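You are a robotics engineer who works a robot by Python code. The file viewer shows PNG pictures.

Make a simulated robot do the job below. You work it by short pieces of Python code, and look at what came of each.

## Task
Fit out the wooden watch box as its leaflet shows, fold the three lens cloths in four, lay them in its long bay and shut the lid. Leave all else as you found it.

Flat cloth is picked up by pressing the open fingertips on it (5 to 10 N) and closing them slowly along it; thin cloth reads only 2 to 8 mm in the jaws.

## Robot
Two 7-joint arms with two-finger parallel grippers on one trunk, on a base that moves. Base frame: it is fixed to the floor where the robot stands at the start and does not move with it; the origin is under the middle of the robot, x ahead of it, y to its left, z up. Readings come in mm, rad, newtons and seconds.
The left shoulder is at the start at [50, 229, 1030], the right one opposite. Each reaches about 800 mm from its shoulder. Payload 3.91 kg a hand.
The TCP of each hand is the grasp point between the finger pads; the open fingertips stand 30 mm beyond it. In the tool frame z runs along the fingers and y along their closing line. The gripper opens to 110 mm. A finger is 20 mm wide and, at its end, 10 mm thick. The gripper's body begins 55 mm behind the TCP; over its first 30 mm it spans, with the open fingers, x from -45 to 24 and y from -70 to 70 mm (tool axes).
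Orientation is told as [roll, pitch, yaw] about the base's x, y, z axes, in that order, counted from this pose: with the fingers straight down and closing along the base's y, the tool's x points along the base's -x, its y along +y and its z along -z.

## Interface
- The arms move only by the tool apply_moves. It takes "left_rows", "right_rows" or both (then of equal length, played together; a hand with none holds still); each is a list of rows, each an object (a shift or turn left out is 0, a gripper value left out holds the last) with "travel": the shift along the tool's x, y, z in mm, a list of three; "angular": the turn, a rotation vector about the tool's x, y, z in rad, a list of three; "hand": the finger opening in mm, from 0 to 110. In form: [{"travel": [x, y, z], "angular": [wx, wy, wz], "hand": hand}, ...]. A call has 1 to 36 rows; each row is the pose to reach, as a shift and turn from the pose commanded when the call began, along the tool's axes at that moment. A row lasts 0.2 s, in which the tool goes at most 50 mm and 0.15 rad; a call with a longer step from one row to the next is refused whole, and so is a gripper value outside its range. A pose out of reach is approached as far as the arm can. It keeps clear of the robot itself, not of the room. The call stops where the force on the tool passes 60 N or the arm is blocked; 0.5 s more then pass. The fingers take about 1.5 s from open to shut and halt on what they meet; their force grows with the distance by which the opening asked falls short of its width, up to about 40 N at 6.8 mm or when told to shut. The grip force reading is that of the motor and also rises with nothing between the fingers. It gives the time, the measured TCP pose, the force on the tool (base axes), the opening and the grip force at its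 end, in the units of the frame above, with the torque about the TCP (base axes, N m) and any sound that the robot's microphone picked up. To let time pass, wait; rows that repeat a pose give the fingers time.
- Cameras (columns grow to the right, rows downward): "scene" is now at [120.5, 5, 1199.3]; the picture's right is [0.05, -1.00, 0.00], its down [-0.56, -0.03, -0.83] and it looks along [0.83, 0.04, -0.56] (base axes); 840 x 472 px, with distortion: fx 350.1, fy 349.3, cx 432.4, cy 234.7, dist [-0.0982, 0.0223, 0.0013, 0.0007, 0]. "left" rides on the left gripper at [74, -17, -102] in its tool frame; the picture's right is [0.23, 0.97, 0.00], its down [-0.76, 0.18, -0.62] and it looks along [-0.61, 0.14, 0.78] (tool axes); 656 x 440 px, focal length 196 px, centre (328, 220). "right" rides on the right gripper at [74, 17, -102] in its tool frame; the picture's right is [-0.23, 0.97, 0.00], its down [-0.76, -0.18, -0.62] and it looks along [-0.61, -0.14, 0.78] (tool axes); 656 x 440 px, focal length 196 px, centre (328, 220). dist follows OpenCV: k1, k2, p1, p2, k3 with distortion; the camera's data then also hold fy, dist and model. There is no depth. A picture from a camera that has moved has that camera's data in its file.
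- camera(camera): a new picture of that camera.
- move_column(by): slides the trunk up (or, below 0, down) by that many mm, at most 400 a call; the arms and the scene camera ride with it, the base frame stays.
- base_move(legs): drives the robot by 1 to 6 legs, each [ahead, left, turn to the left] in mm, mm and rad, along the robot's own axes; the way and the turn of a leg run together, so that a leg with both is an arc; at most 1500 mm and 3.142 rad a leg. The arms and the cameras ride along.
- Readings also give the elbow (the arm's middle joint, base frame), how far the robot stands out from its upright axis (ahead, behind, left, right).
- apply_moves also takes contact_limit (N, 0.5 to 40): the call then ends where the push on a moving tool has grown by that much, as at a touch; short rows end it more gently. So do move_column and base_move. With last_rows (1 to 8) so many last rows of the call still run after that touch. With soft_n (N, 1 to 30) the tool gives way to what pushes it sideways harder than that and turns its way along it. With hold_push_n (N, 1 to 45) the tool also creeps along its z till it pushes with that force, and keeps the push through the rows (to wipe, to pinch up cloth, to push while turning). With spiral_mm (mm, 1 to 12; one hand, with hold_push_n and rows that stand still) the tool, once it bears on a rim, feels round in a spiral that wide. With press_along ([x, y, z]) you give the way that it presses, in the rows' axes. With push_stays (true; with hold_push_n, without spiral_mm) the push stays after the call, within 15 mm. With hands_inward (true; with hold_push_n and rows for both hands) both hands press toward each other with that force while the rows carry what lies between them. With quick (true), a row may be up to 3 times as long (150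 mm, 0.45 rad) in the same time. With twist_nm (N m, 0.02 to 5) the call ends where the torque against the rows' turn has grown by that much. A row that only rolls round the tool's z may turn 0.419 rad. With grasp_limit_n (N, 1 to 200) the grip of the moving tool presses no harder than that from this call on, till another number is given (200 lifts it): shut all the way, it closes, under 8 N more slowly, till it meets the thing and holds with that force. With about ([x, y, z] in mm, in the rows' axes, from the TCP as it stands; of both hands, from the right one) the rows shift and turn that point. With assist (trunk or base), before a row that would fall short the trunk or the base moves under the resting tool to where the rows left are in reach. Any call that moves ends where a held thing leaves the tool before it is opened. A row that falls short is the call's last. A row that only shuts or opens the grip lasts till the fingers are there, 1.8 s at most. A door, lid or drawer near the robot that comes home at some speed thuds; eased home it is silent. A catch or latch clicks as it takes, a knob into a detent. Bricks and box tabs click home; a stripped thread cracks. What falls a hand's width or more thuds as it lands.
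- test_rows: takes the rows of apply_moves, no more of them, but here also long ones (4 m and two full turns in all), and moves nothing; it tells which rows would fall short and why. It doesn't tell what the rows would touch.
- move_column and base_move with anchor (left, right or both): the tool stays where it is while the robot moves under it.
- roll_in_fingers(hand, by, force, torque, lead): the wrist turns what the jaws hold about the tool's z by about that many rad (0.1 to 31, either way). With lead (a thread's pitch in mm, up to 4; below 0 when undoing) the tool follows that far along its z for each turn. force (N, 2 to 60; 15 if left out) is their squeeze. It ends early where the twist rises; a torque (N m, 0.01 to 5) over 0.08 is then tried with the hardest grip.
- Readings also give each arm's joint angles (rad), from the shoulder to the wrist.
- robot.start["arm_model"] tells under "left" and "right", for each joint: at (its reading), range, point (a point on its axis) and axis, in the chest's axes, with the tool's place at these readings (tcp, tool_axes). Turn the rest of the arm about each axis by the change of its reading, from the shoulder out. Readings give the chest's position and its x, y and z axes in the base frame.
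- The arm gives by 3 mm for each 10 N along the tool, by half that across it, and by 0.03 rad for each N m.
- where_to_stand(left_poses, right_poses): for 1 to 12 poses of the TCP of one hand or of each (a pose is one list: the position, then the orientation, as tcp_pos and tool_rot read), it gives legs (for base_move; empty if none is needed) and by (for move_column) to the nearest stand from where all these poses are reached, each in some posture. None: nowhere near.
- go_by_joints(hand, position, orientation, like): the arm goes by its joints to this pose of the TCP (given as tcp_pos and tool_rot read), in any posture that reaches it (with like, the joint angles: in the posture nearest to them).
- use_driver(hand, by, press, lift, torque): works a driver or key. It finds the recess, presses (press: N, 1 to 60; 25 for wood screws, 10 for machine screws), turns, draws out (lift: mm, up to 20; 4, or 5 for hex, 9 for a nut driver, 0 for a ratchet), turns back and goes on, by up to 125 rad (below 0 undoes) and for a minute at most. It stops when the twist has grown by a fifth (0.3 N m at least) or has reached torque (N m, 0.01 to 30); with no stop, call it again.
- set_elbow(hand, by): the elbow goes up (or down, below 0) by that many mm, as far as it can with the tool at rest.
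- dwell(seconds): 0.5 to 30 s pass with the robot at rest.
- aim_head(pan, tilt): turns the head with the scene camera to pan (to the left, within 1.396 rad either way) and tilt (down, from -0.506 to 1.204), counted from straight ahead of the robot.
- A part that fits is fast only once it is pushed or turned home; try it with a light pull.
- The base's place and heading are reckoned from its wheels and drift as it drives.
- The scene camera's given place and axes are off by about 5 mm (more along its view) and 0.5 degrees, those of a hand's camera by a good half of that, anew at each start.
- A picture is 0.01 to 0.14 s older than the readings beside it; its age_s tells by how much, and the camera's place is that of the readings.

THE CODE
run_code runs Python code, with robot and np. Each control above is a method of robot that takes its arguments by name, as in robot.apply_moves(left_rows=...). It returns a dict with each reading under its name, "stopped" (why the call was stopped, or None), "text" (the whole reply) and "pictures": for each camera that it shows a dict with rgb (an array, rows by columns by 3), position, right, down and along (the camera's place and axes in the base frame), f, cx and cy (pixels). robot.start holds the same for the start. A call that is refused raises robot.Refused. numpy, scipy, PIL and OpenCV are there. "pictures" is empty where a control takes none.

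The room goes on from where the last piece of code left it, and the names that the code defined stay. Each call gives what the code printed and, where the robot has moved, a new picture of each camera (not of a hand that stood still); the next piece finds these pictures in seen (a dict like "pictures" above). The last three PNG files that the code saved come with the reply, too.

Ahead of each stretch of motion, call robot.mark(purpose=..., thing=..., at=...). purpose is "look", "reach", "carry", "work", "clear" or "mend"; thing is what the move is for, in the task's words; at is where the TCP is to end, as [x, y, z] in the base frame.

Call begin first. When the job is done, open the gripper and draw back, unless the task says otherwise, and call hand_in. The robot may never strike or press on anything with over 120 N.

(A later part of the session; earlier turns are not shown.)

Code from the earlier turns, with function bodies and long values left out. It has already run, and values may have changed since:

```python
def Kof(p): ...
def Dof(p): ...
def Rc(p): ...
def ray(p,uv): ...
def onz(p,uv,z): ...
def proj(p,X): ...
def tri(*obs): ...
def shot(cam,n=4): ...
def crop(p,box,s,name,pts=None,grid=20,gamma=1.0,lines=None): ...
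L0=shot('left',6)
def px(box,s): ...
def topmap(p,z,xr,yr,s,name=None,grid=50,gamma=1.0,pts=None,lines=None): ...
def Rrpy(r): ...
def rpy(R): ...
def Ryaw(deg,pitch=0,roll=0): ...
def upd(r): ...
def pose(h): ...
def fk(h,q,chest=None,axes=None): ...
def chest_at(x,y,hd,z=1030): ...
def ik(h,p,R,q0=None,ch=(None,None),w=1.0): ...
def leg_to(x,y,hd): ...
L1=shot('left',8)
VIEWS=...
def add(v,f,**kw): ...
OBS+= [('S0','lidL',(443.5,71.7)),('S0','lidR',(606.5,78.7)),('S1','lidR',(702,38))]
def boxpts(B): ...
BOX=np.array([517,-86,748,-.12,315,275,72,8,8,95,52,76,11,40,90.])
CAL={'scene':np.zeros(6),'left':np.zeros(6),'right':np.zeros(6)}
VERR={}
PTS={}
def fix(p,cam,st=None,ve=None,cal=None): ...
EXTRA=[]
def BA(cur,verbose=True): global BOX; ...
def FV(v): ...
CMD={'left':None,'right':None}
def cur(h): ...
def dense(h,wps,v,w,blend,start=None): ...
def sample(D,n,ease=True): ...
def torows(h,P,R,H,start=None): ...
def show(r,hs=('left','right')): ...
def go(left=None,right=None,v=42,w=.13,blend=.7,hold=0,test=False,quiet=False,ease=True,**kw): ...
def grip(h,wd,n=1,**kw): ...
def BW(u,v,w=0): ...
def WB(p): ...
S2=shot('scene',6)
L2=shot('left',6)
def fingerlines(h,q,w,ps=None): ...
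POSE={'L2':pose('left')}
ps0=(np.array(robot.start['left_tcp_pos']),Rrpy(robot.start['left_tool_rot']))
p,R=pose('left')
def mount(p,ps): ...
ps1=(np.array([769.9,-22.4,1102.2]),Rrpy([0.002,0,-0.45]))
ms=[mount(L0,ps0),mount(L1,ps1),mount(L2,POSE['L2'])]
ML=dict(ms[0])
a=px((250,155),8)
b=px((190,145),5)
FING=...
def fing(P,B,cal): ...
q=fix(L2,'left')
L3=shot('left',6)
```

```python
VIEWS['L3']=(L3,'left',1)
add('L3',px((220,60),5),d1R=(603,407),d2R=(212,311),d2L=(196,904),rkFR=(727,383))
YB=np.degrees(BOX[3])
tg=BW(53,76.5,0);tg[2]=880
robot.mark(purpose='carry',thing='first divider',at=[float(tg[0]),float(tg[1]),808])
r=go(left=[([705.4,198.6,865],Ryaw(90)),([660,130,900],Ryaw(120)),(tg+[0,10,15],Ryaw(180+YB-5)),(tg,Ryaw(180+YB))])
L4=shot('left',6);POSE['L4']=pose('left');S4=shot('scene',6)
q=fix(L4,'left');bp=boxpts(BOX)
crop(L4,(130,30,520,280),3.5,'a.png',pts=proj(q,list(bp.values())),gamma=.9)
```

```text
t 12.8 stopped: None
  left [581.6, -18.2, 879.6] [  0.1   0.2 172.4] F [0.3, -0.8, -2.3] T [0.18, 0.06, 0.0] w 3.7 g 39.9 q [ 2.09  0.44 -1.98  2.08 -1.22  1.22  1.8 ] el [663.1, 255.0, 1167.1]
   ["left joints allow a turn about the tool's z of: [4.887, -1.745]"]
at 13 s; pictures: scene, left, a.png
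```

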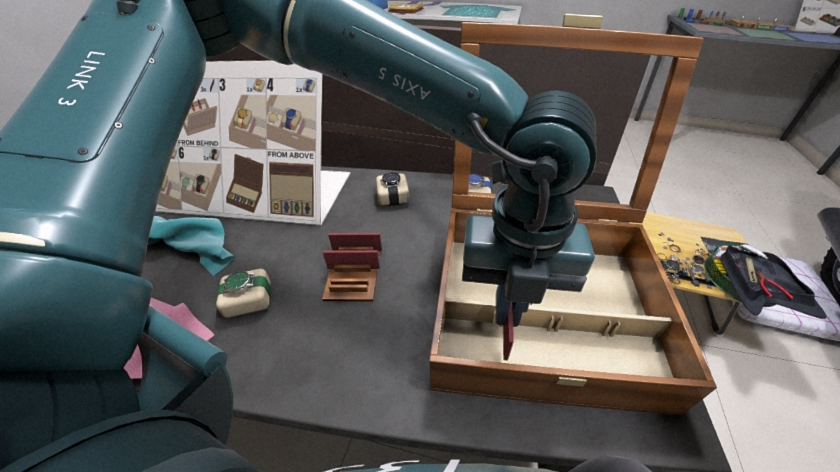

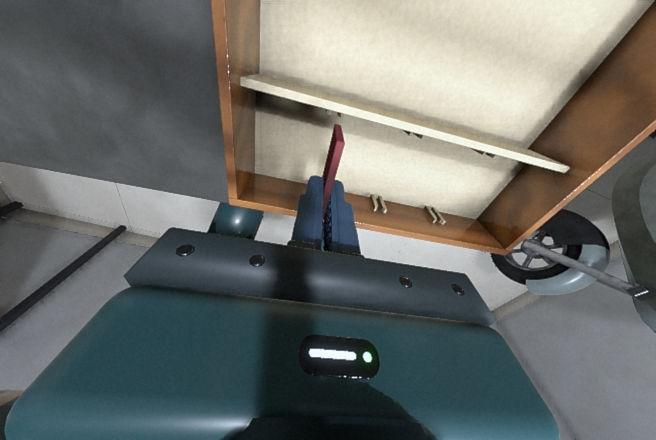

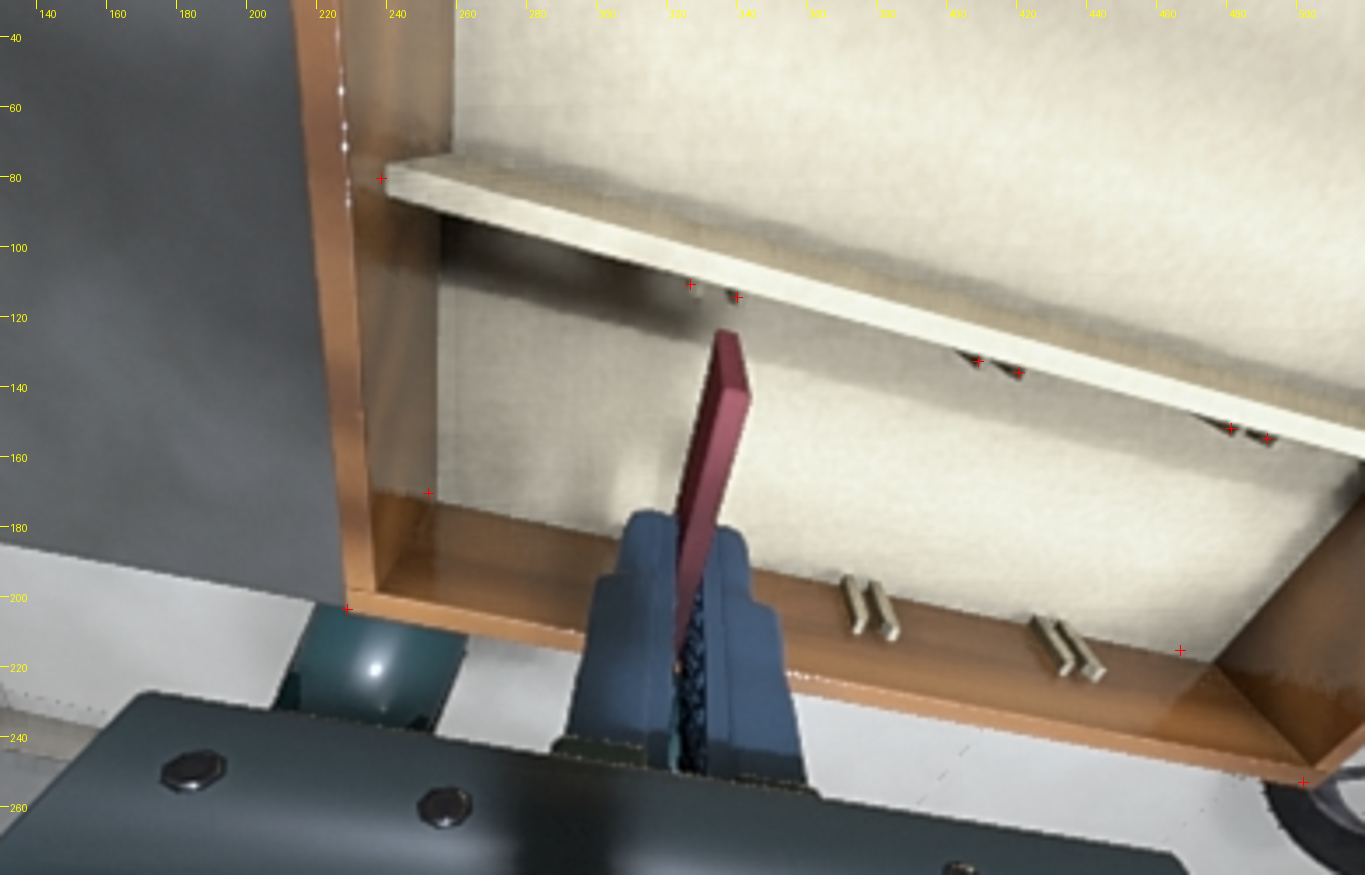

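```python
crop(L4,(215,65,365,215),8,'a.png',gamma=.8,grid=10)
crop(L4,(355,110,585,265),6,'b.png',gamma=.8,grid=10)
crop(S4,(470,280,580,390),9,'c.png',gamma=.7,grid=10)
```

```text
at 13 s; pictures: a.png, b.png, c.png
```

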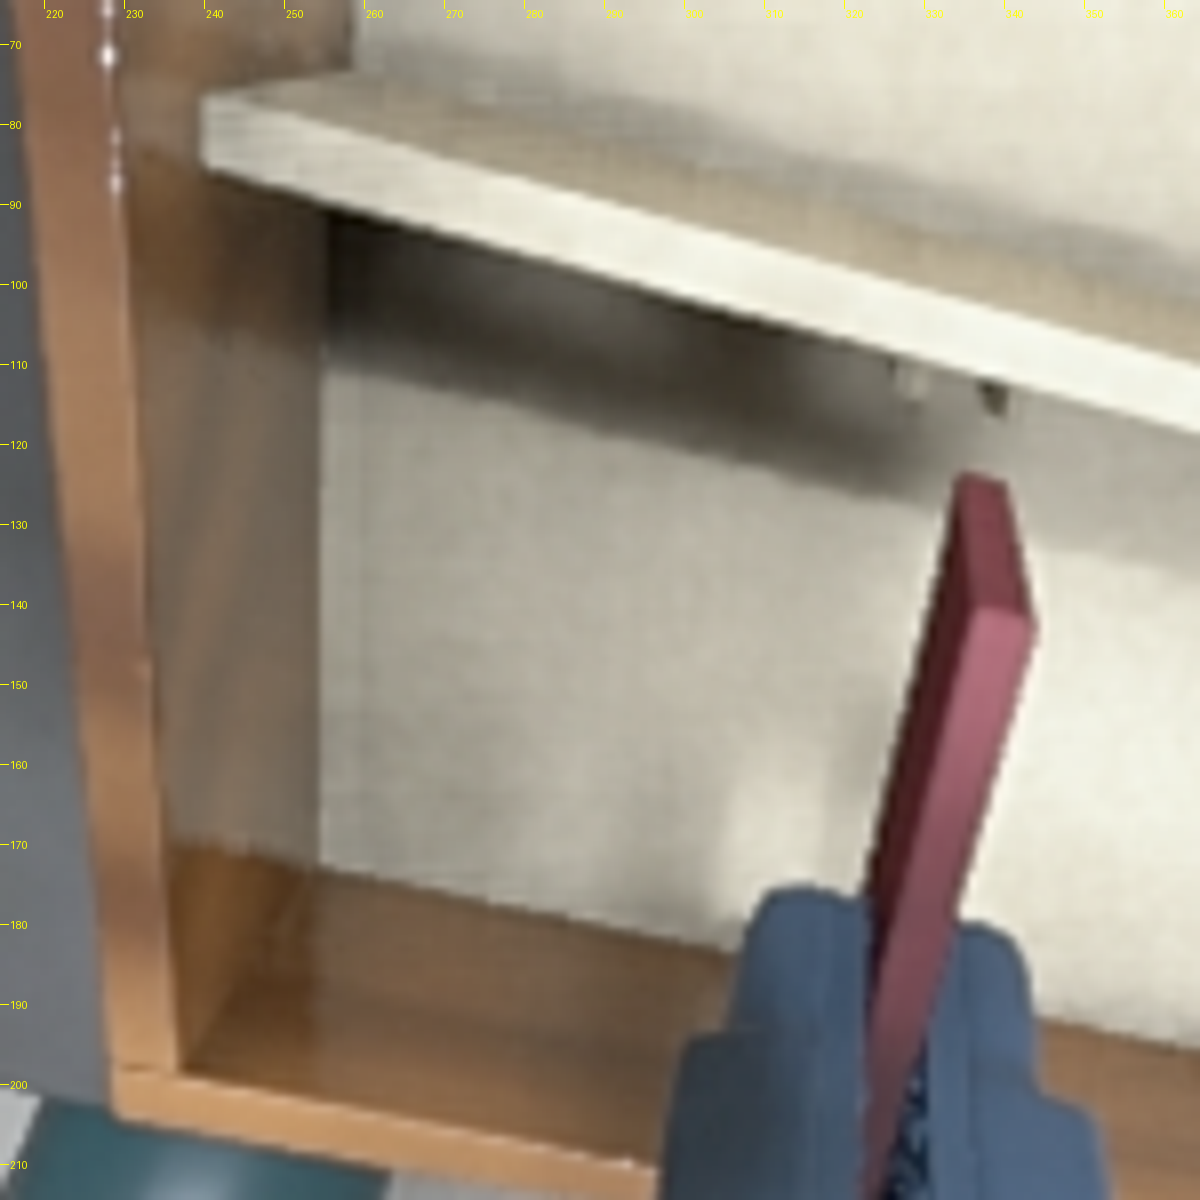

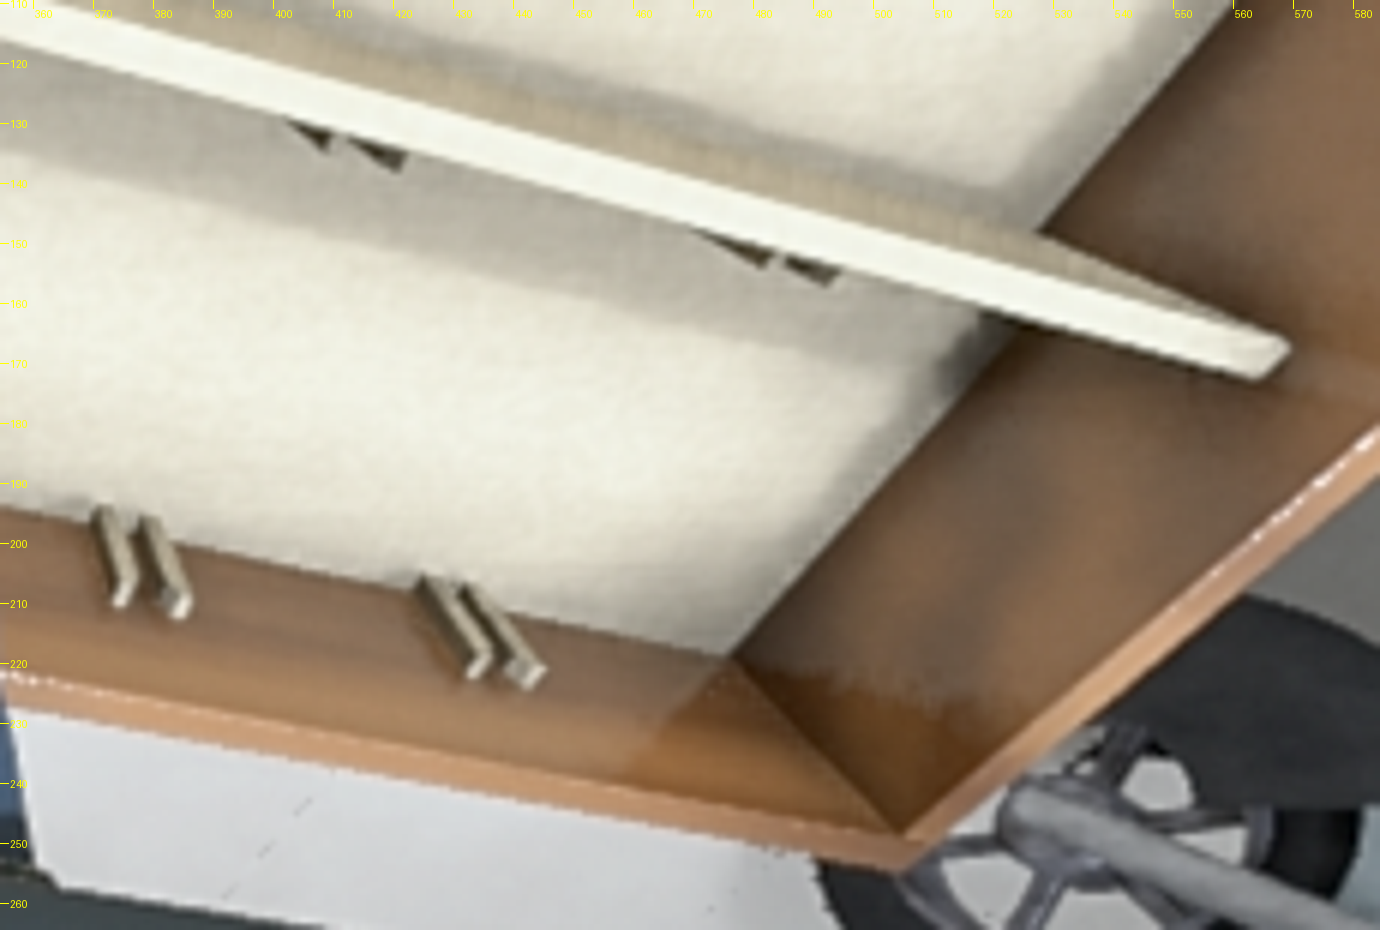

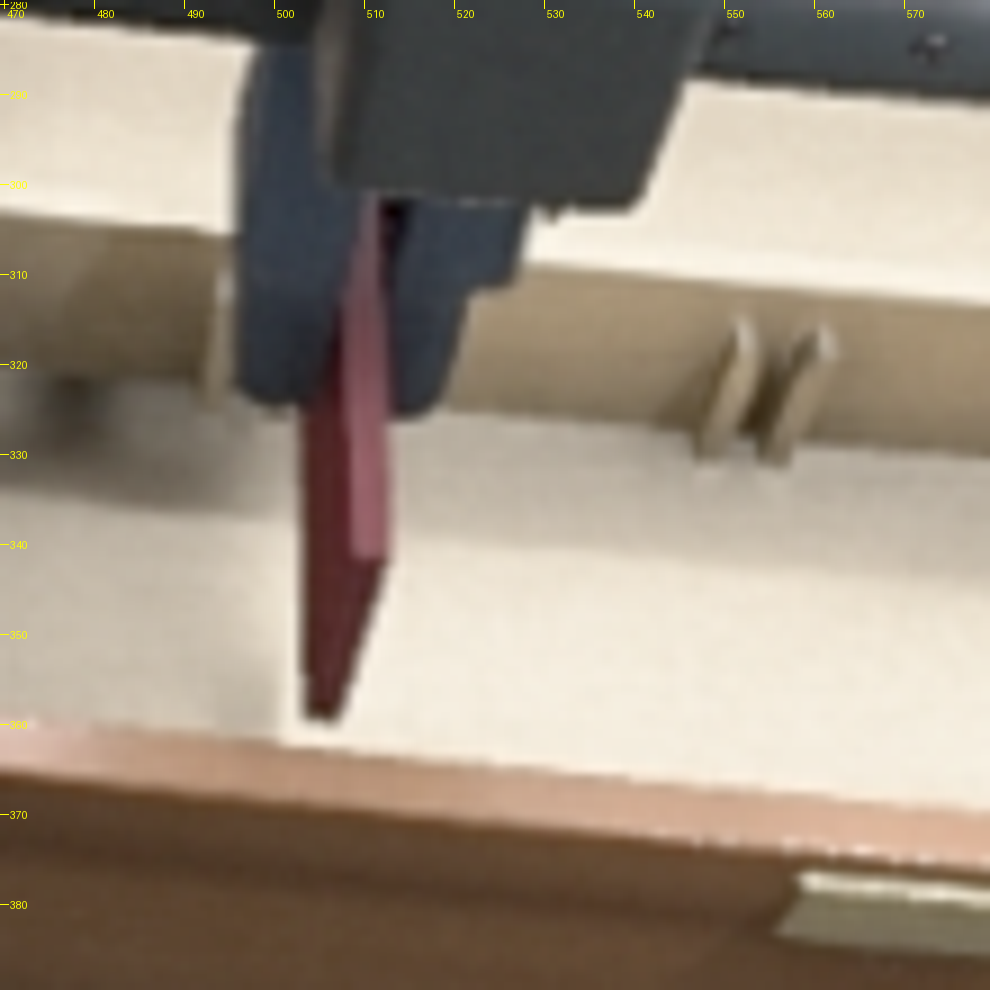

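```python
_bp=boxpts
def boxpts(B):
    d=_bp(B);x,y,z,th,W,D,H,t,fl,wu,wz,rp,rg,rz,ru=B
    c,s=np.cos(th),np.sin(th);f=lambda u,v,w:np.array([x+c*u-s*v,y+s*u+c*v,z+w])
    d.update(iFLt=f(t,W/2-t,H),iFRt=f(t,-W/2+t,H),fFL=f(t,W/2-t,fl),fFR=f(t,-W/2+t,fl),wLf=f(wu-3,W/2-t,wz),wLb=f(wu+3,W/2-t,wz),wRf=f(wu-3,-W/2+t,wz),wRb=f(wu+3,-W/2+t,wz),wLbf=f(wu+3,W/2-t,fl),wRbf=f(wu+3,-W/2+t,fl))
    return d
VIEWS['L4']=(L4,'left',1)
a=px((215,65),8);b=px((355,110),6)
add('L4',a,FLt=(114,1116),iFLt=(180,1070),fFL=(319,864),wLf=(201,166),wLb=(200,93),wLbf=(352,70))
add('L4',b,FRt=(901,873),iFRt=(902,834),fFR=(731,657),wRf=(1256,381),wRb=(1294,344),wRbf=(1041,230))
add('S1',px((420,160),4),iFLt=(69,783),iFRt=(1147,882))
BA(1,False);print(CAL,BOX,np.degrees(BOX[3]),VERR['L3'],VERR['L4'])
q=FV('L4')
for nm,uv,h in [('r1l',a(910,398),49),('r1r',a(995,414),49),('f2l',b(119,604),49),('f2r',b(181,617),49),('f3l',b(473,677),49),('f3r',b(531,686),49),('f2lb',b(103,507),7.5),('f2rb',b(149,517),7.5),('r2l',b(328,152),49),('r2r',b(403,170),49)]:
    print(nm,WB(onz(q,uv,BOX[2]+h)))
qm=fix(ML,'left')
def ony(q,uv,y=0):
    o,d=ray(q,uv);return o+d*(y-o[1])/d[1]
for k in('d1R','d1L','d2R','d2L'):print(k,PTS[k])
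t,R=POSE['L3'];print('in tool',R.T@(PTS['d1R']-t-VERR['L3'][:3]),R.T@(PTS['d1L']-t-VERR['L3'][:3]))
for uv,z in[(a(974,604),10),(a(1036,616),10),(a(957,470),50),(a(1006,480),50)]: print(onz(qm,uv,z))
t,R=POSE['L4'];print('tcp in box',WB(t),WB(t+VERR['L4'][:3]))
```

```text
rms 0.5331438623964879 [('L0', 'BLt', array([-0.3,  1.5])), ('L4', 'fFL', array([ 2.3, -2.4])), ('L4', 'fFR', array([-4.5, -3.4])), ('L4', 'wRbf', array([0.4, 1.8]))]
{'scene': array([-3.204,  0.999, -1.687,  0.013, -0.006, -0.003]), 'left': array([ 3.479,  1.395,  0.07 ,  0.003,  0.002, -0.   ]), 'right': array([ 0.723, -0.209,  4.748, -0.002, -0.005,  0.001])} [520.247 -87.309 746.845  -0.133 317.21  276.334  75.97    7.699   9.661 101.285  58.432  76.451  11.696  49.042  95.78 ] -7.605657922163344 [ 0.935 -0.292 -0.151 -0.001  0.001 -0.001] [-0.86   0.463 -0.91   0.003 -0.004  0.001]
r1l [93.245 81.856 49.   ]
r1r [93.85  72.681 49.   ]
f2l [ 8.823  6.782 49.   ]
f2r [ 8.683 -6.16  49.   ]
f3l [  8.276 -70.035  49.   ]
f3r [  8.877 -82.903  49.   ]
f2lb [7.169 1.587 7.5  ]
f2rb [ 7.106 -9.397  7.5  ]
r2l [93.915  7.063 49.   ]
r2r [94.168 -5.248 49.   ]
d1R [705.659 153.842 792.521]
d1L [705.686 242.464 791.729]
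d2R [747.53  153.839 792.587]
d2L [747.835 242.164 792.17 ]
in tool [43.898  0.356  8.053] [-44.719   0.132   9.2  ]
[42.608 -1.969 10.   ]
[42.824  2.462 10.   ]
[42.543 -2.122 50.   ]
[42.759  2.376 50.   ]
tcp in box [ 51.666  76.621 132.755] [ 50.753  76.966 131.845]
at 13 s; pictures: none, as the robot has not moved
```

```python
OBS[:]=[o for o in OBS if o[1] not in('fFL','fFR')]
BA(1,False);print(CAL,BOX,np.degrees(BOX[3]),VERR['L3'],VERR['L4'])
q=FV('L4')
for h in(12,15,18):print(h,WB(onz(q,a(319,864),BOX[2]+h)),WB(onz(q,b(731,657),BOX[2]+h)),WB(onz(q,b(103,507),BOX[2]+h)),WB(onz(q,b(149,517),BOX[2]+h)))
for nm,uv,h in [('r1l',a(910,398),49),('r1r',a(995,414),49),('f2l',b(119,604),49),('f2r',b(181,617),49),('f3l',b(473,677),49),('f3r',b(531,686),49),('wLf',a(201,166),58.4),('wmid',a(950,368),58.4),('iFLt',a(180,1070),76),('imid',b(10,676),76)]:
    print(nm,WB(onz(q,uv,BOX[2]+h)))
qm=fix(ML,'left')
t,R=POSE['L3'];print('in tool',R.T@(PTS['d1R']-t-VERR['L3'][:3]),R.T@(PTS['d1L']-t-VERR['L3'][:3]))
for uv,z in[(a(974,604),9),(a(1036,616),9),(a(957,470),49),(a(1006,480),49)]: print(onz(qm,uv,z))
def true_tool(v):
    p=VIEWS[v][0];q=FV(v);Rt=Rc(q).T@Rc(qm if VIEWS[v][1]=='left' else qmr);m=qm if VIEWS[v][1]=='left' else qmr
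    return q['position']-Rt@m['position'],Rt
t,R=true_tool('L4');print(WB(t),np.degrees(rpy(R)),WB(POSE['L4'][0]),[WB(t+R@np.array(x)) for x in[(43,0,49),(-45.6,0,49)]])
```

```text
rms 0.3460567542848983 [('L0', 'BLt', array([-0.4,  1.6])), ('L1', 'BRt', array([-0.2,  1.5]))]
{'scene': array([-3.038,  0.174, -1.701,  0.012, -0.007, -0.002]), 'left': array([ 3.588,  1.041, -0.021,  0.   ,  0.001, -0.   ]), 'right': array([ 0.842, -0.271,  4.699, -0.001, -0.005,  0.001])} [520.003 -87.036 746.91   -0.133 317.07  276.36   76.237   7.749   8.021 101.031  58.363  76.398  11.687  49.068  95.667] -7.640330170918741 [ 0.693 -0.106 -0.161 -0.001  0.001 -0.001] [-0.173  0.29  -1.007  0.004  0.002  0.   ]
12 [  4.085 153.127  12.   ] [   4.011 -159.547   12.   ] [ 8.49   3.027 12.   ] [ 8.427 -7.766 12.   ]
15 [  5.714 152.271  15.   ] [   5.641 -156.195   15.   ] [10.06   4.191 15.   ] [ 9.998 -6.457 15.   ]
18 [  7.344 151.416  18.   ] [   7.272 -152.844   18.   ] [11.631  5.355 18.   ] [11.569 -5.148 18.   ]
r1l [92.941 81.729 49.   ]
r1r [93.542 72.557 49.   ]
f2l [ 8.086  6.416 49.   ]
f2r [ 7.944 -6.566 49.   ]
f3l [  7.53  -70.618  49.   ]
f3r [  8.136 -83.513  49.   ]
wLf [ 98.168 150.755  58.4  ]
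wmid [98.087 78.862 58.4  ]
iFLt [  8.079 150.897  76.   ]
imid [ 6.253 31.207 76.   ]
in tool [44.024  0.389  7.927] [-44.565   0.136   9.008]
[42.975 -2.06   9.   ]
[43.187  2.329  9.   ]
[42.738 -2.179 49.   ]
[42.95   2.287 49.   ]
[ 51.396  75.516 131.708] [ -0.059   0.054 172.362] [ 51.898  76.415 132.69 ] [array([94.442, 75.567, 82.748]), array([ 5.842, 75.564, 82.665])]
at 13 s; pictures: none, as the robot has not moved
```

```python
def bvec(du,dv,dz=0): return BW(du,dv,dz)-BW(0,0,0)
p,R=cur('left')
r=go(left=[(p+bvec(3.5,1,-4),R),(p+bvec(3.3,1,-20),R)],v=8,contact_limit=4)
L5=shot('left',6);POSE['L5']=pose('left')
q=fix(L5,'left',ve=VERR['L4']);bp=boxpts(BOX)
crop(L5,(215,65,365,225),7,'a.png',gamma=.8,grid=10,pts=proj(q,list(bp.values())))
```

```text
t 14.1 stopped: None
  left [585.5, -17.5, 859.6] [  0.1   0.2 172.3] F [0.0, -0.4, -0.3] T [0.05, 0.0, 0.0] w 3.7 g 39.9 q [ 2.06  0.44 -2.01  2.08 -1.27  1.18  1.8 ] el [668.0, 251.0, 1157.0]
   ["left joints allow a turn about the tool's z of: [4.887, -1.745]"]
at 14 s; pictures: scene, left, a.png
```

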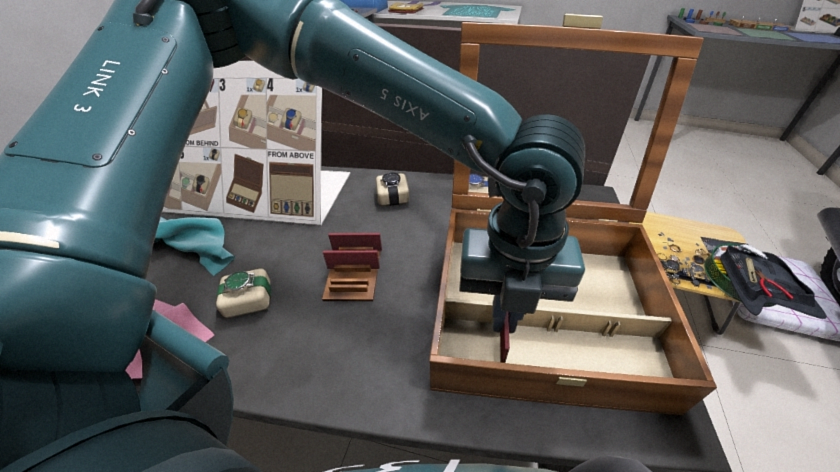

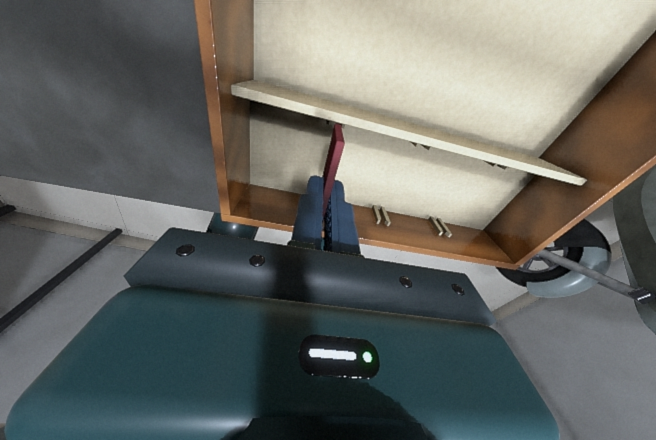

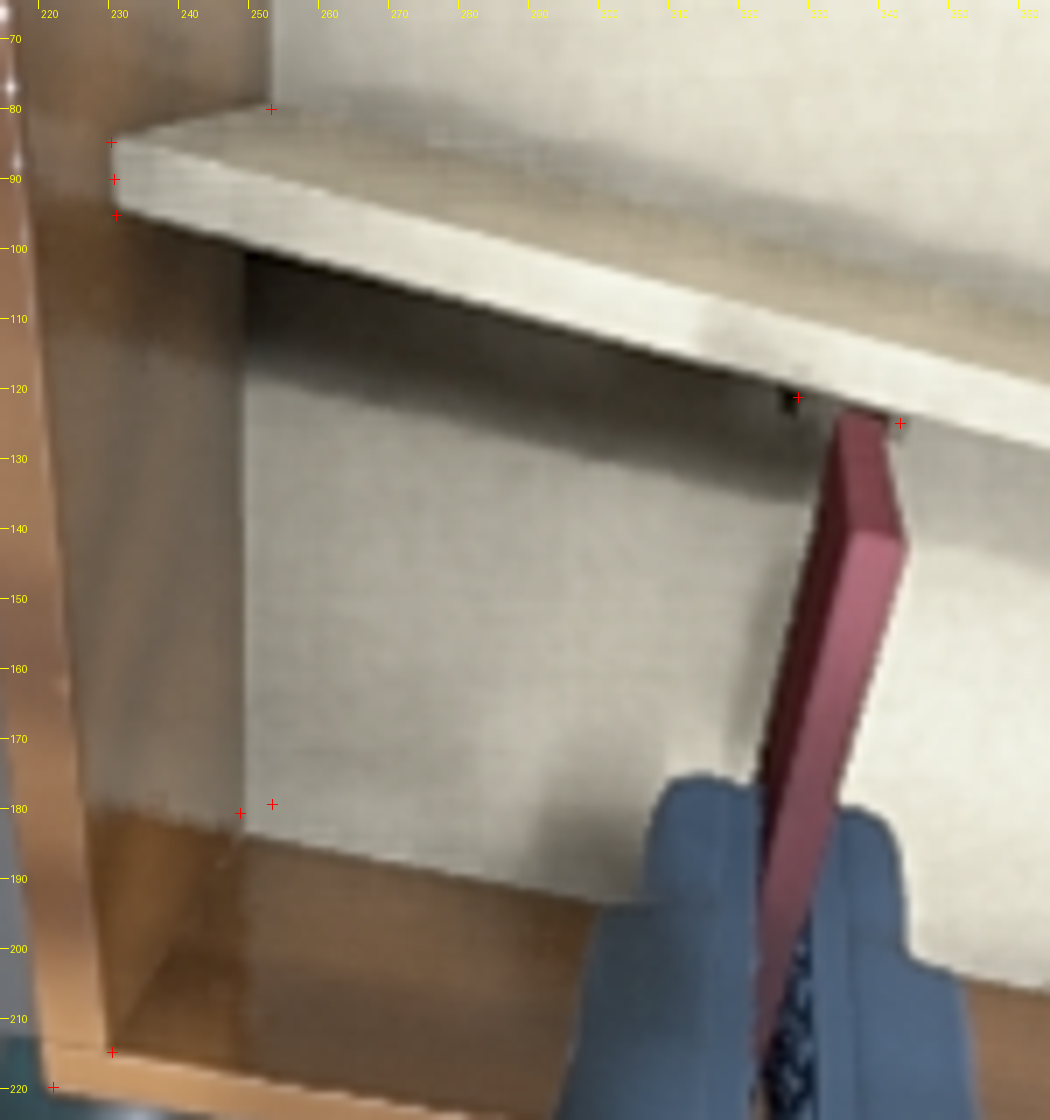

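```python
p,R=cur('left');p1=p+bvec(-.8,.8,-2)
r=go(left=[(p1,R),(p1+[0,0,-48],R)],v=5,contact_limit=7,blend=0)
print(WB(pose('left')[0]),WB(p1))
```

```text
t 17.0 stopped: stopped in row 12 (left hand): the force on the tool changed by as much as was asked; the commanded pose now lies on the row's line, as far along as the tool got
  left [584.9, -17.1, 815.7] [  0.1   0.2 172.3] F [0.6, 0.3, 0.9] T [-0.03, 0.09, 0.0] w 3.7 g 39.8 q [ 1.98  0.41 -2.08  2.08 -1.39  1.11  1.85] el [675.9, 239.1, 1136.0]
   ["left joints allow a turn about the tool's z of: [4.887, -1.571]", "stopped in row 12 (left hand): the force on the tool changed by as much as was asked; the commanded pose now lies on the row's line, as far along as the tool got"]
[55.023 77.944 68.79 ] [ 55.117  78.187 111.09 ]
at 17 s; pictures: scene, left
```

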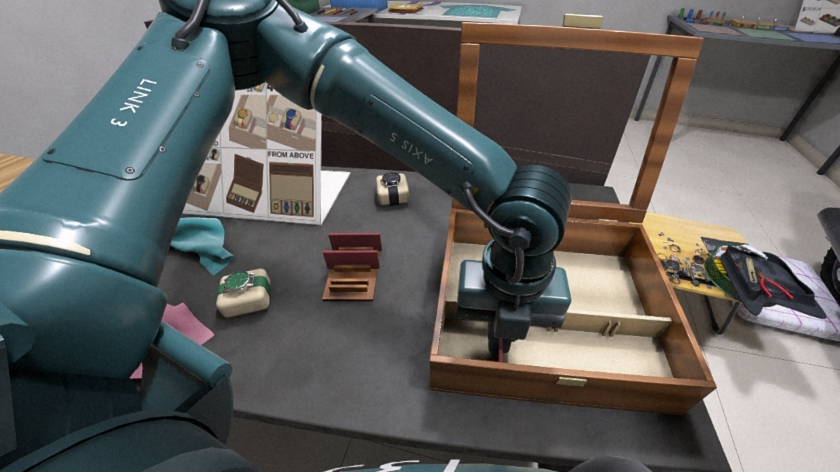

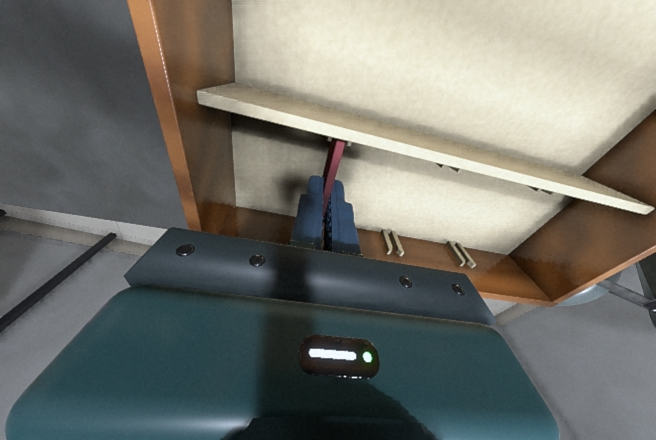

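```python
robot.mark(purpose='work',thing='first divider',at=[585,-17,813])
p,R=cur('left')
r=go(left=[(p+[0,0,-4],R)],v=2,hold=2,blend=0)
L6=shot('left',6);POSE['L6']=pose('left')
crop(L6,(280,100,400,220),8,'a.png',gamma=.7,grid=10)
```

```text
t 17.9 stopped: None
  left [584.5, -17.3, 815.4] [  0.1   0.  172.2] F [1.5, 1.3, 10.1] T [0.08, 0.27, -0.02] w 3.7 g 40.4 q [ 1.97  0.41 -2.07  2.08 -1.39  1.11  1.85] el [676.1, 239.0, 1135.0]
   ["left joints allow a turn about the tool's z of: [4.887, -1.571]"]
at 18 s; pictures: scene, a.png
```

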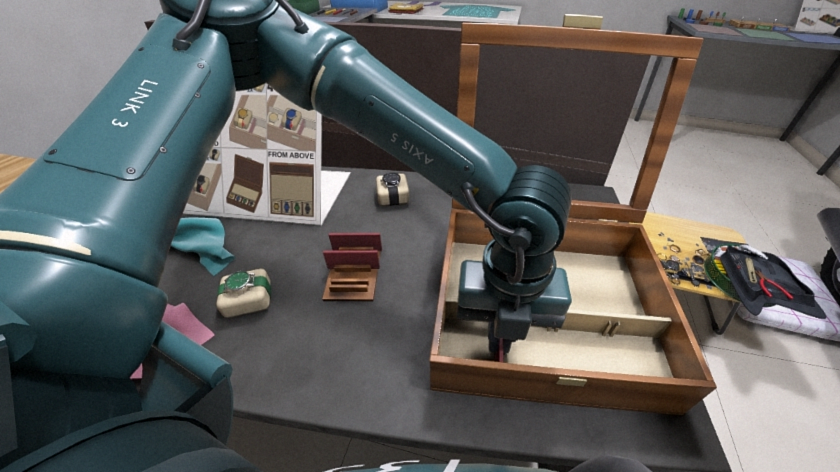

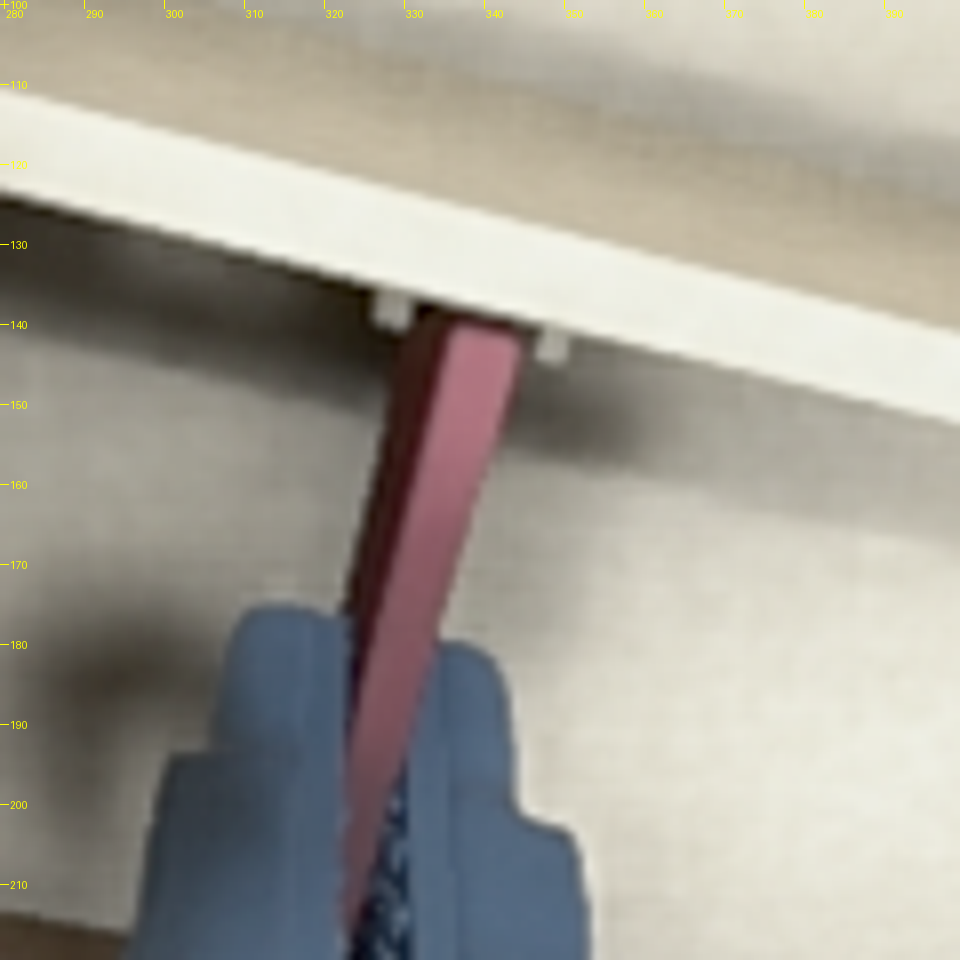

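```python
robot.mark(purpose='clear',thing='first divider',at=[585,-17,870])
p,R=cur('left');p[2]=816
r=go(left=[(p,R,20)],quiet=True,blend=0,hold=1)
robot.mark(purpose='reach',thing='second divider',at=[747,198.6,801])
r=go(left=[(p+[0,0,62],R,22),([680,110,895],Ryaw(125)),([747.4,198.6,868],Ryaw(90)),([747.4,198.6,835],Ryaw(90),None,25),([747.4,198.6,801],Ryaw(90),None,20)],blend=.5)
L7=shot('left',4);POSE['L7']=pose('left')
q=fix(L7,'left');crop(L7,(220,60,440,280),5,'a.png',gamma=.8,pts=proj(q,[PTS[k] for k in('d2L','d2R','d3L','d3R')]))
```

```text
t 23.4 stopped: None
  left [746.5, 199.0, 797.1] [ 0.1 -0.5 90. ] F [0.3, 0.2, 0.3] T [-0.04, 0.05, 0.0] w 22.4 g 0.1 q [ 1.94  1.19 -2.15  1.97 -1.54  1.31 -0.38] el [621.1, 459.1, 1066.1]
   ["left joints allow a turn about the tool's z of: [2.618, -3.316]"]
at 23 s; pictures: scene, left, a.png
```

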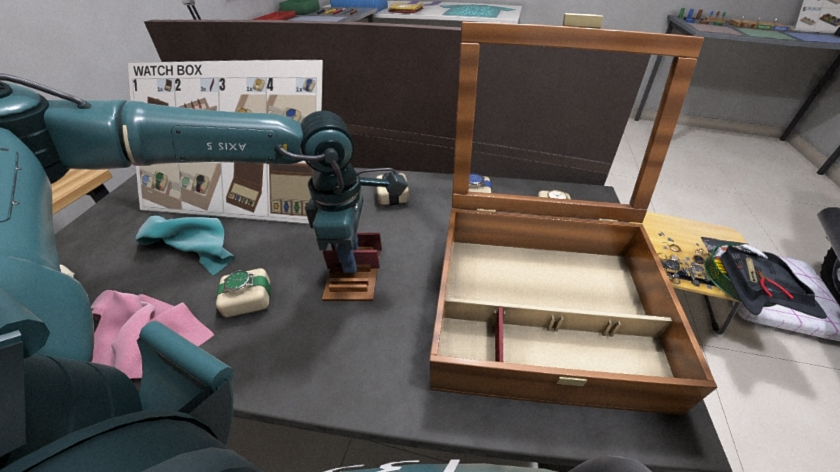

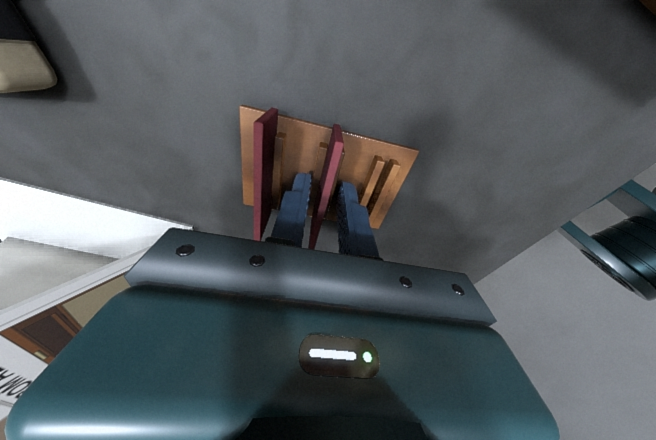

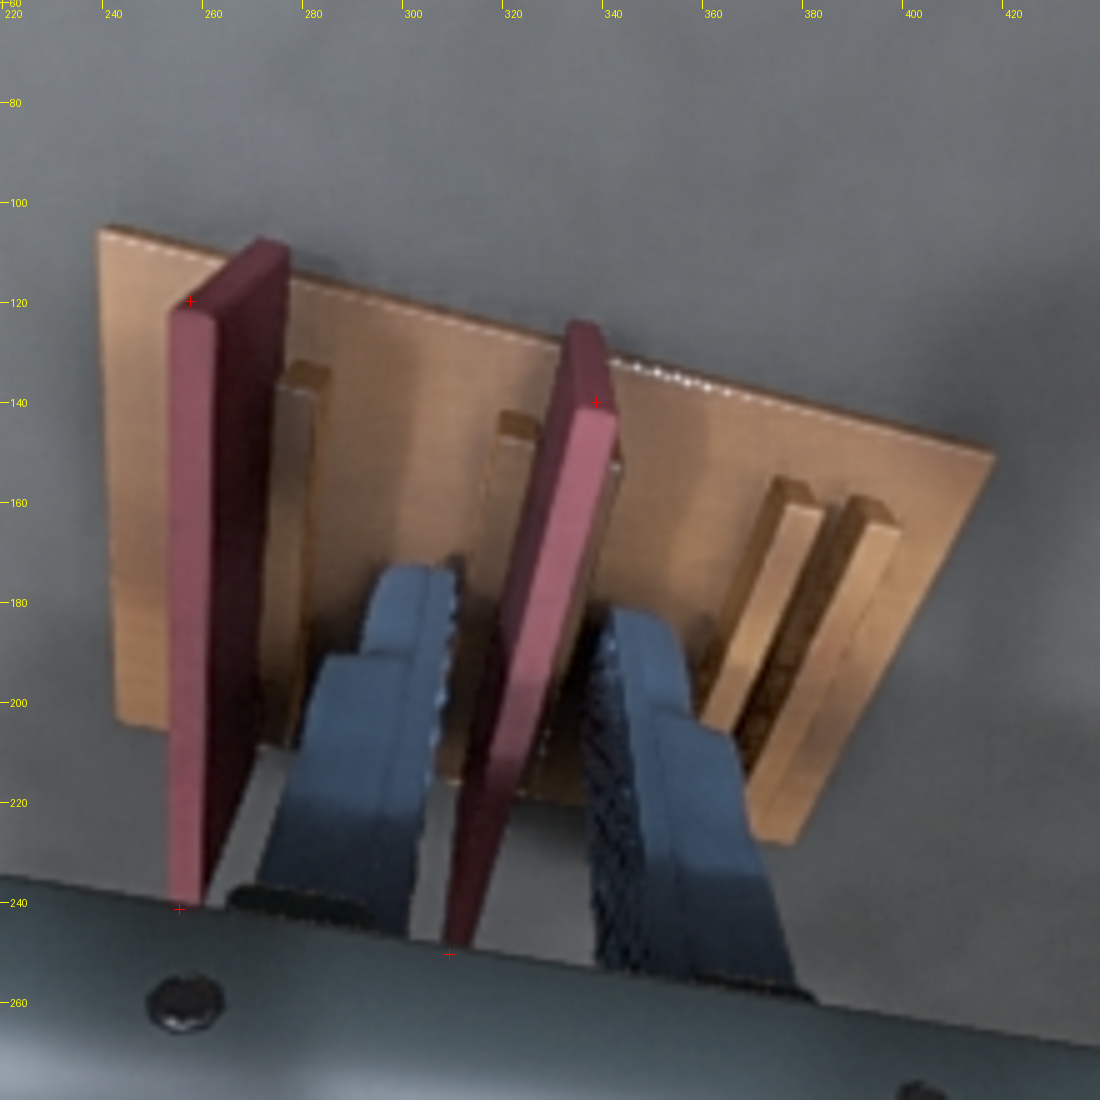

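```python
def cur(h):
    p,R=CMD[h] if CMD[h] is not None else pose(h);return p.copy(),R.copy()
CMD['left']=None
r=grip('left',0)
robot.mark(purpose='carry',thing='second divider',at=[573,-94,812])
p,R=cur('left');tg=BW(55.0,1.6,109)
r=go(left=[(p+[0,0,66],R),([680,90,897],Ryaw(125)),(tg+bvec(4,10,38),Ryaw(180+YB-4)),(tg+bvec(2,0,22),Ryaw(180+YB),None,20),(tg,Ryaw(180+YB),None,12)],blend=.5)
L8=shot('left',6);POSE['L8']=pose('left');print(WB(pose('left')[0]))
q=fix(L8,'left',ve=VERR['L4']);bp=boxpts(BOX)
crop(L8,(290,95,390,195),10,'a.png',gamma=.7,grid=10,pts=proj(q,list(bp.values())))
crop(L8,(120,40,560,270),3,'b.png',gamma=.8,grid=20,pts=proj(q,list(bp.values())))
```

```text
t 24.1 stopped: None
  left [746.5, 199.2, 797.1] [ 0.   0.1 90. ] F [0.4, 0.3, 0.5] T [-0.07, 0.0, -0.02] w 4.2 g 40.0 q [ 1.94  1.2  -2.14  1.97 -1.54  1.31 -0.38] el [620.0, 460.9, 1064.9]
   ["left joints allow a turn about the tool's z of: [2.618, -3.316]"]
t 27.8 stopped: None
  left [575.5, -94.0, 854.7] [ -0.3  -0.1 172.3] F [0.2, 0.2, 0.4] T [-0.02, 0.03, 0.0] w 4.0 g 39.9 q [ 2.02  0.18 -1.99  1.83 -1.19  1.18  1.79] el [655.1, 174.1, 1154.9]
   ["left joints allow a turn about the tool's z of: [4.887, -1.92]"]
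[ 55.93    0.477 107.79 ]
at 28 s; pictures: scene, left, a.png, b.png
```

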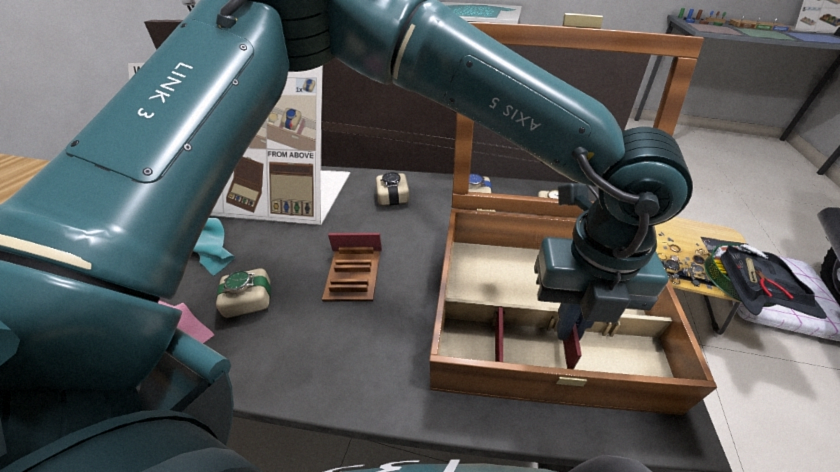

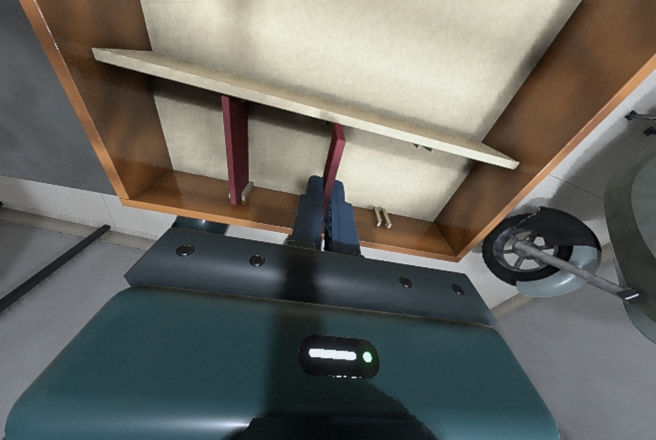

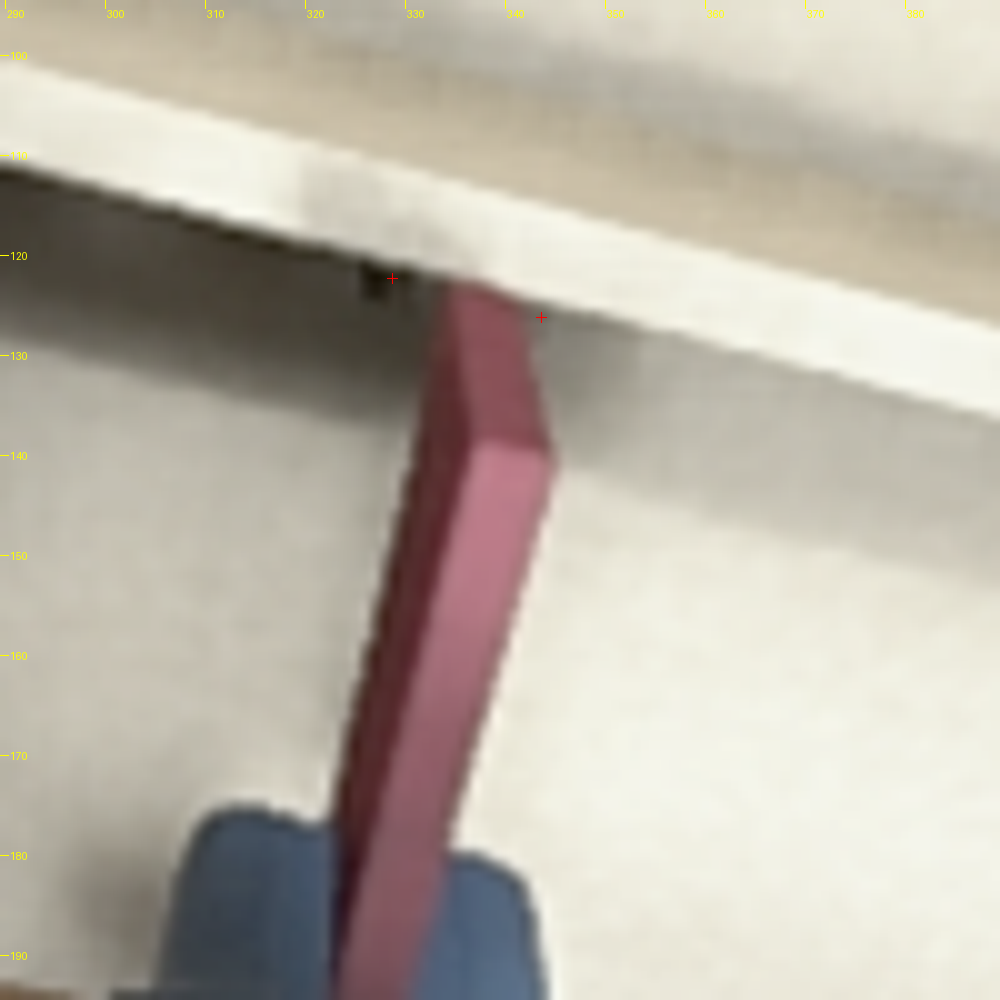

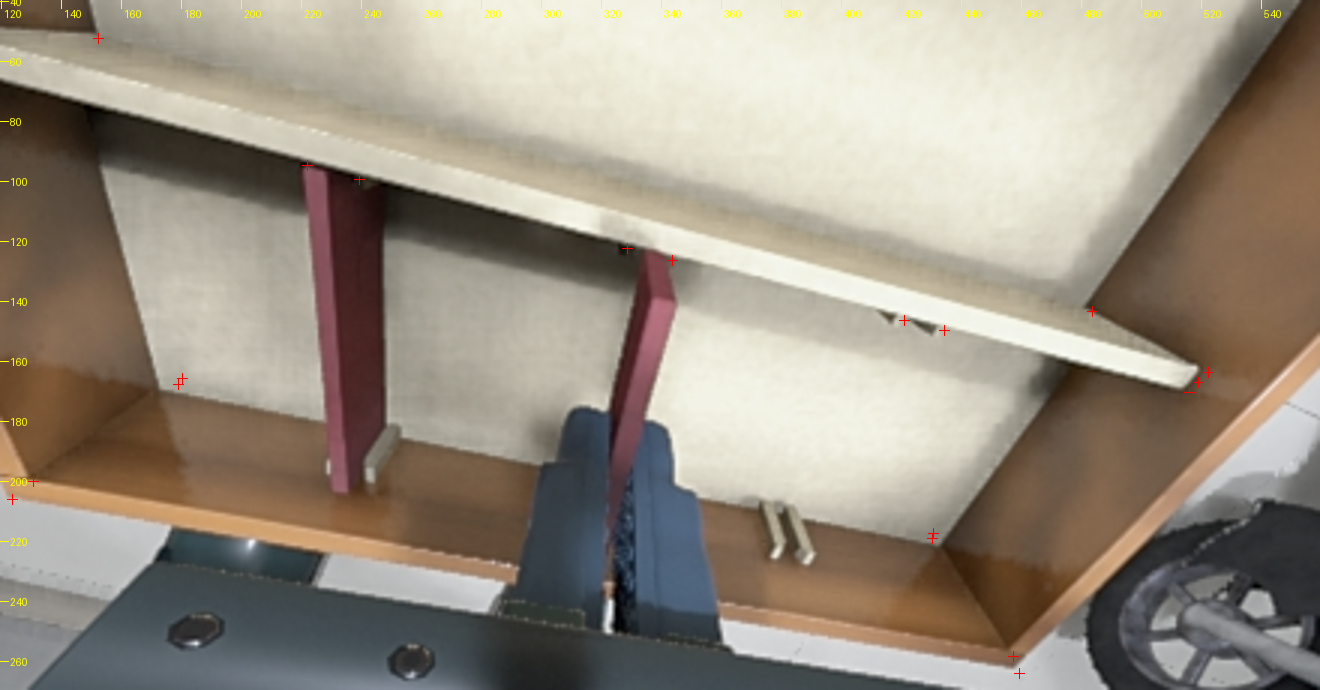

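```python
p,R=cur('left');p1=p+bvec(-2.0,1.1,-1.5)
r=go(left=[(p1,R),(p1+[0,0,-48],R)],v=5,contact_limit=7,blend=0)
h=WB(pose('left')[0]);print(h)
if h[2]<66.5:
    robot.mark(purpose='work',thing='second divider',at=[573,-93,809])
    p,R=cur('left');r=go(left=[(p+[0,0,-3.5],R)],v=2,hold=1,blend=0)
L9=shot('left',4);crop(L9,(280,100,400,220),8,'a.png',gamma=.7,grid=10)
```

```text
t 30.5 stopped: stopped in row 11 (left hand): the force on the tool changed by as much as was asked; the commanded pose now lies on the row's line, as far along as the tool got
  left [573.1, -92.9, 814.4] [ -0.2  -0.1 172.3] F [-0.2, -0.2, 1.1] T [0.0, -0.07, 0.0] w 4.0 g 39.9 q [ 1.95  0.16 -2.05  1.83 -1.28  1.1   1.83] el [659.1, 162.9, 1135.9]
   ["left joints allow a turn about the tool's z of: [4.887, -1.745]", "stopped in row 11 (left hand): the force on the tool changed by as much as was asked; the commanded pose now lies on the row's line, as far along as the tool got"]
[53.406  1.248 67.49 ]
at 31 s; pictures: scene, left, a.png
```

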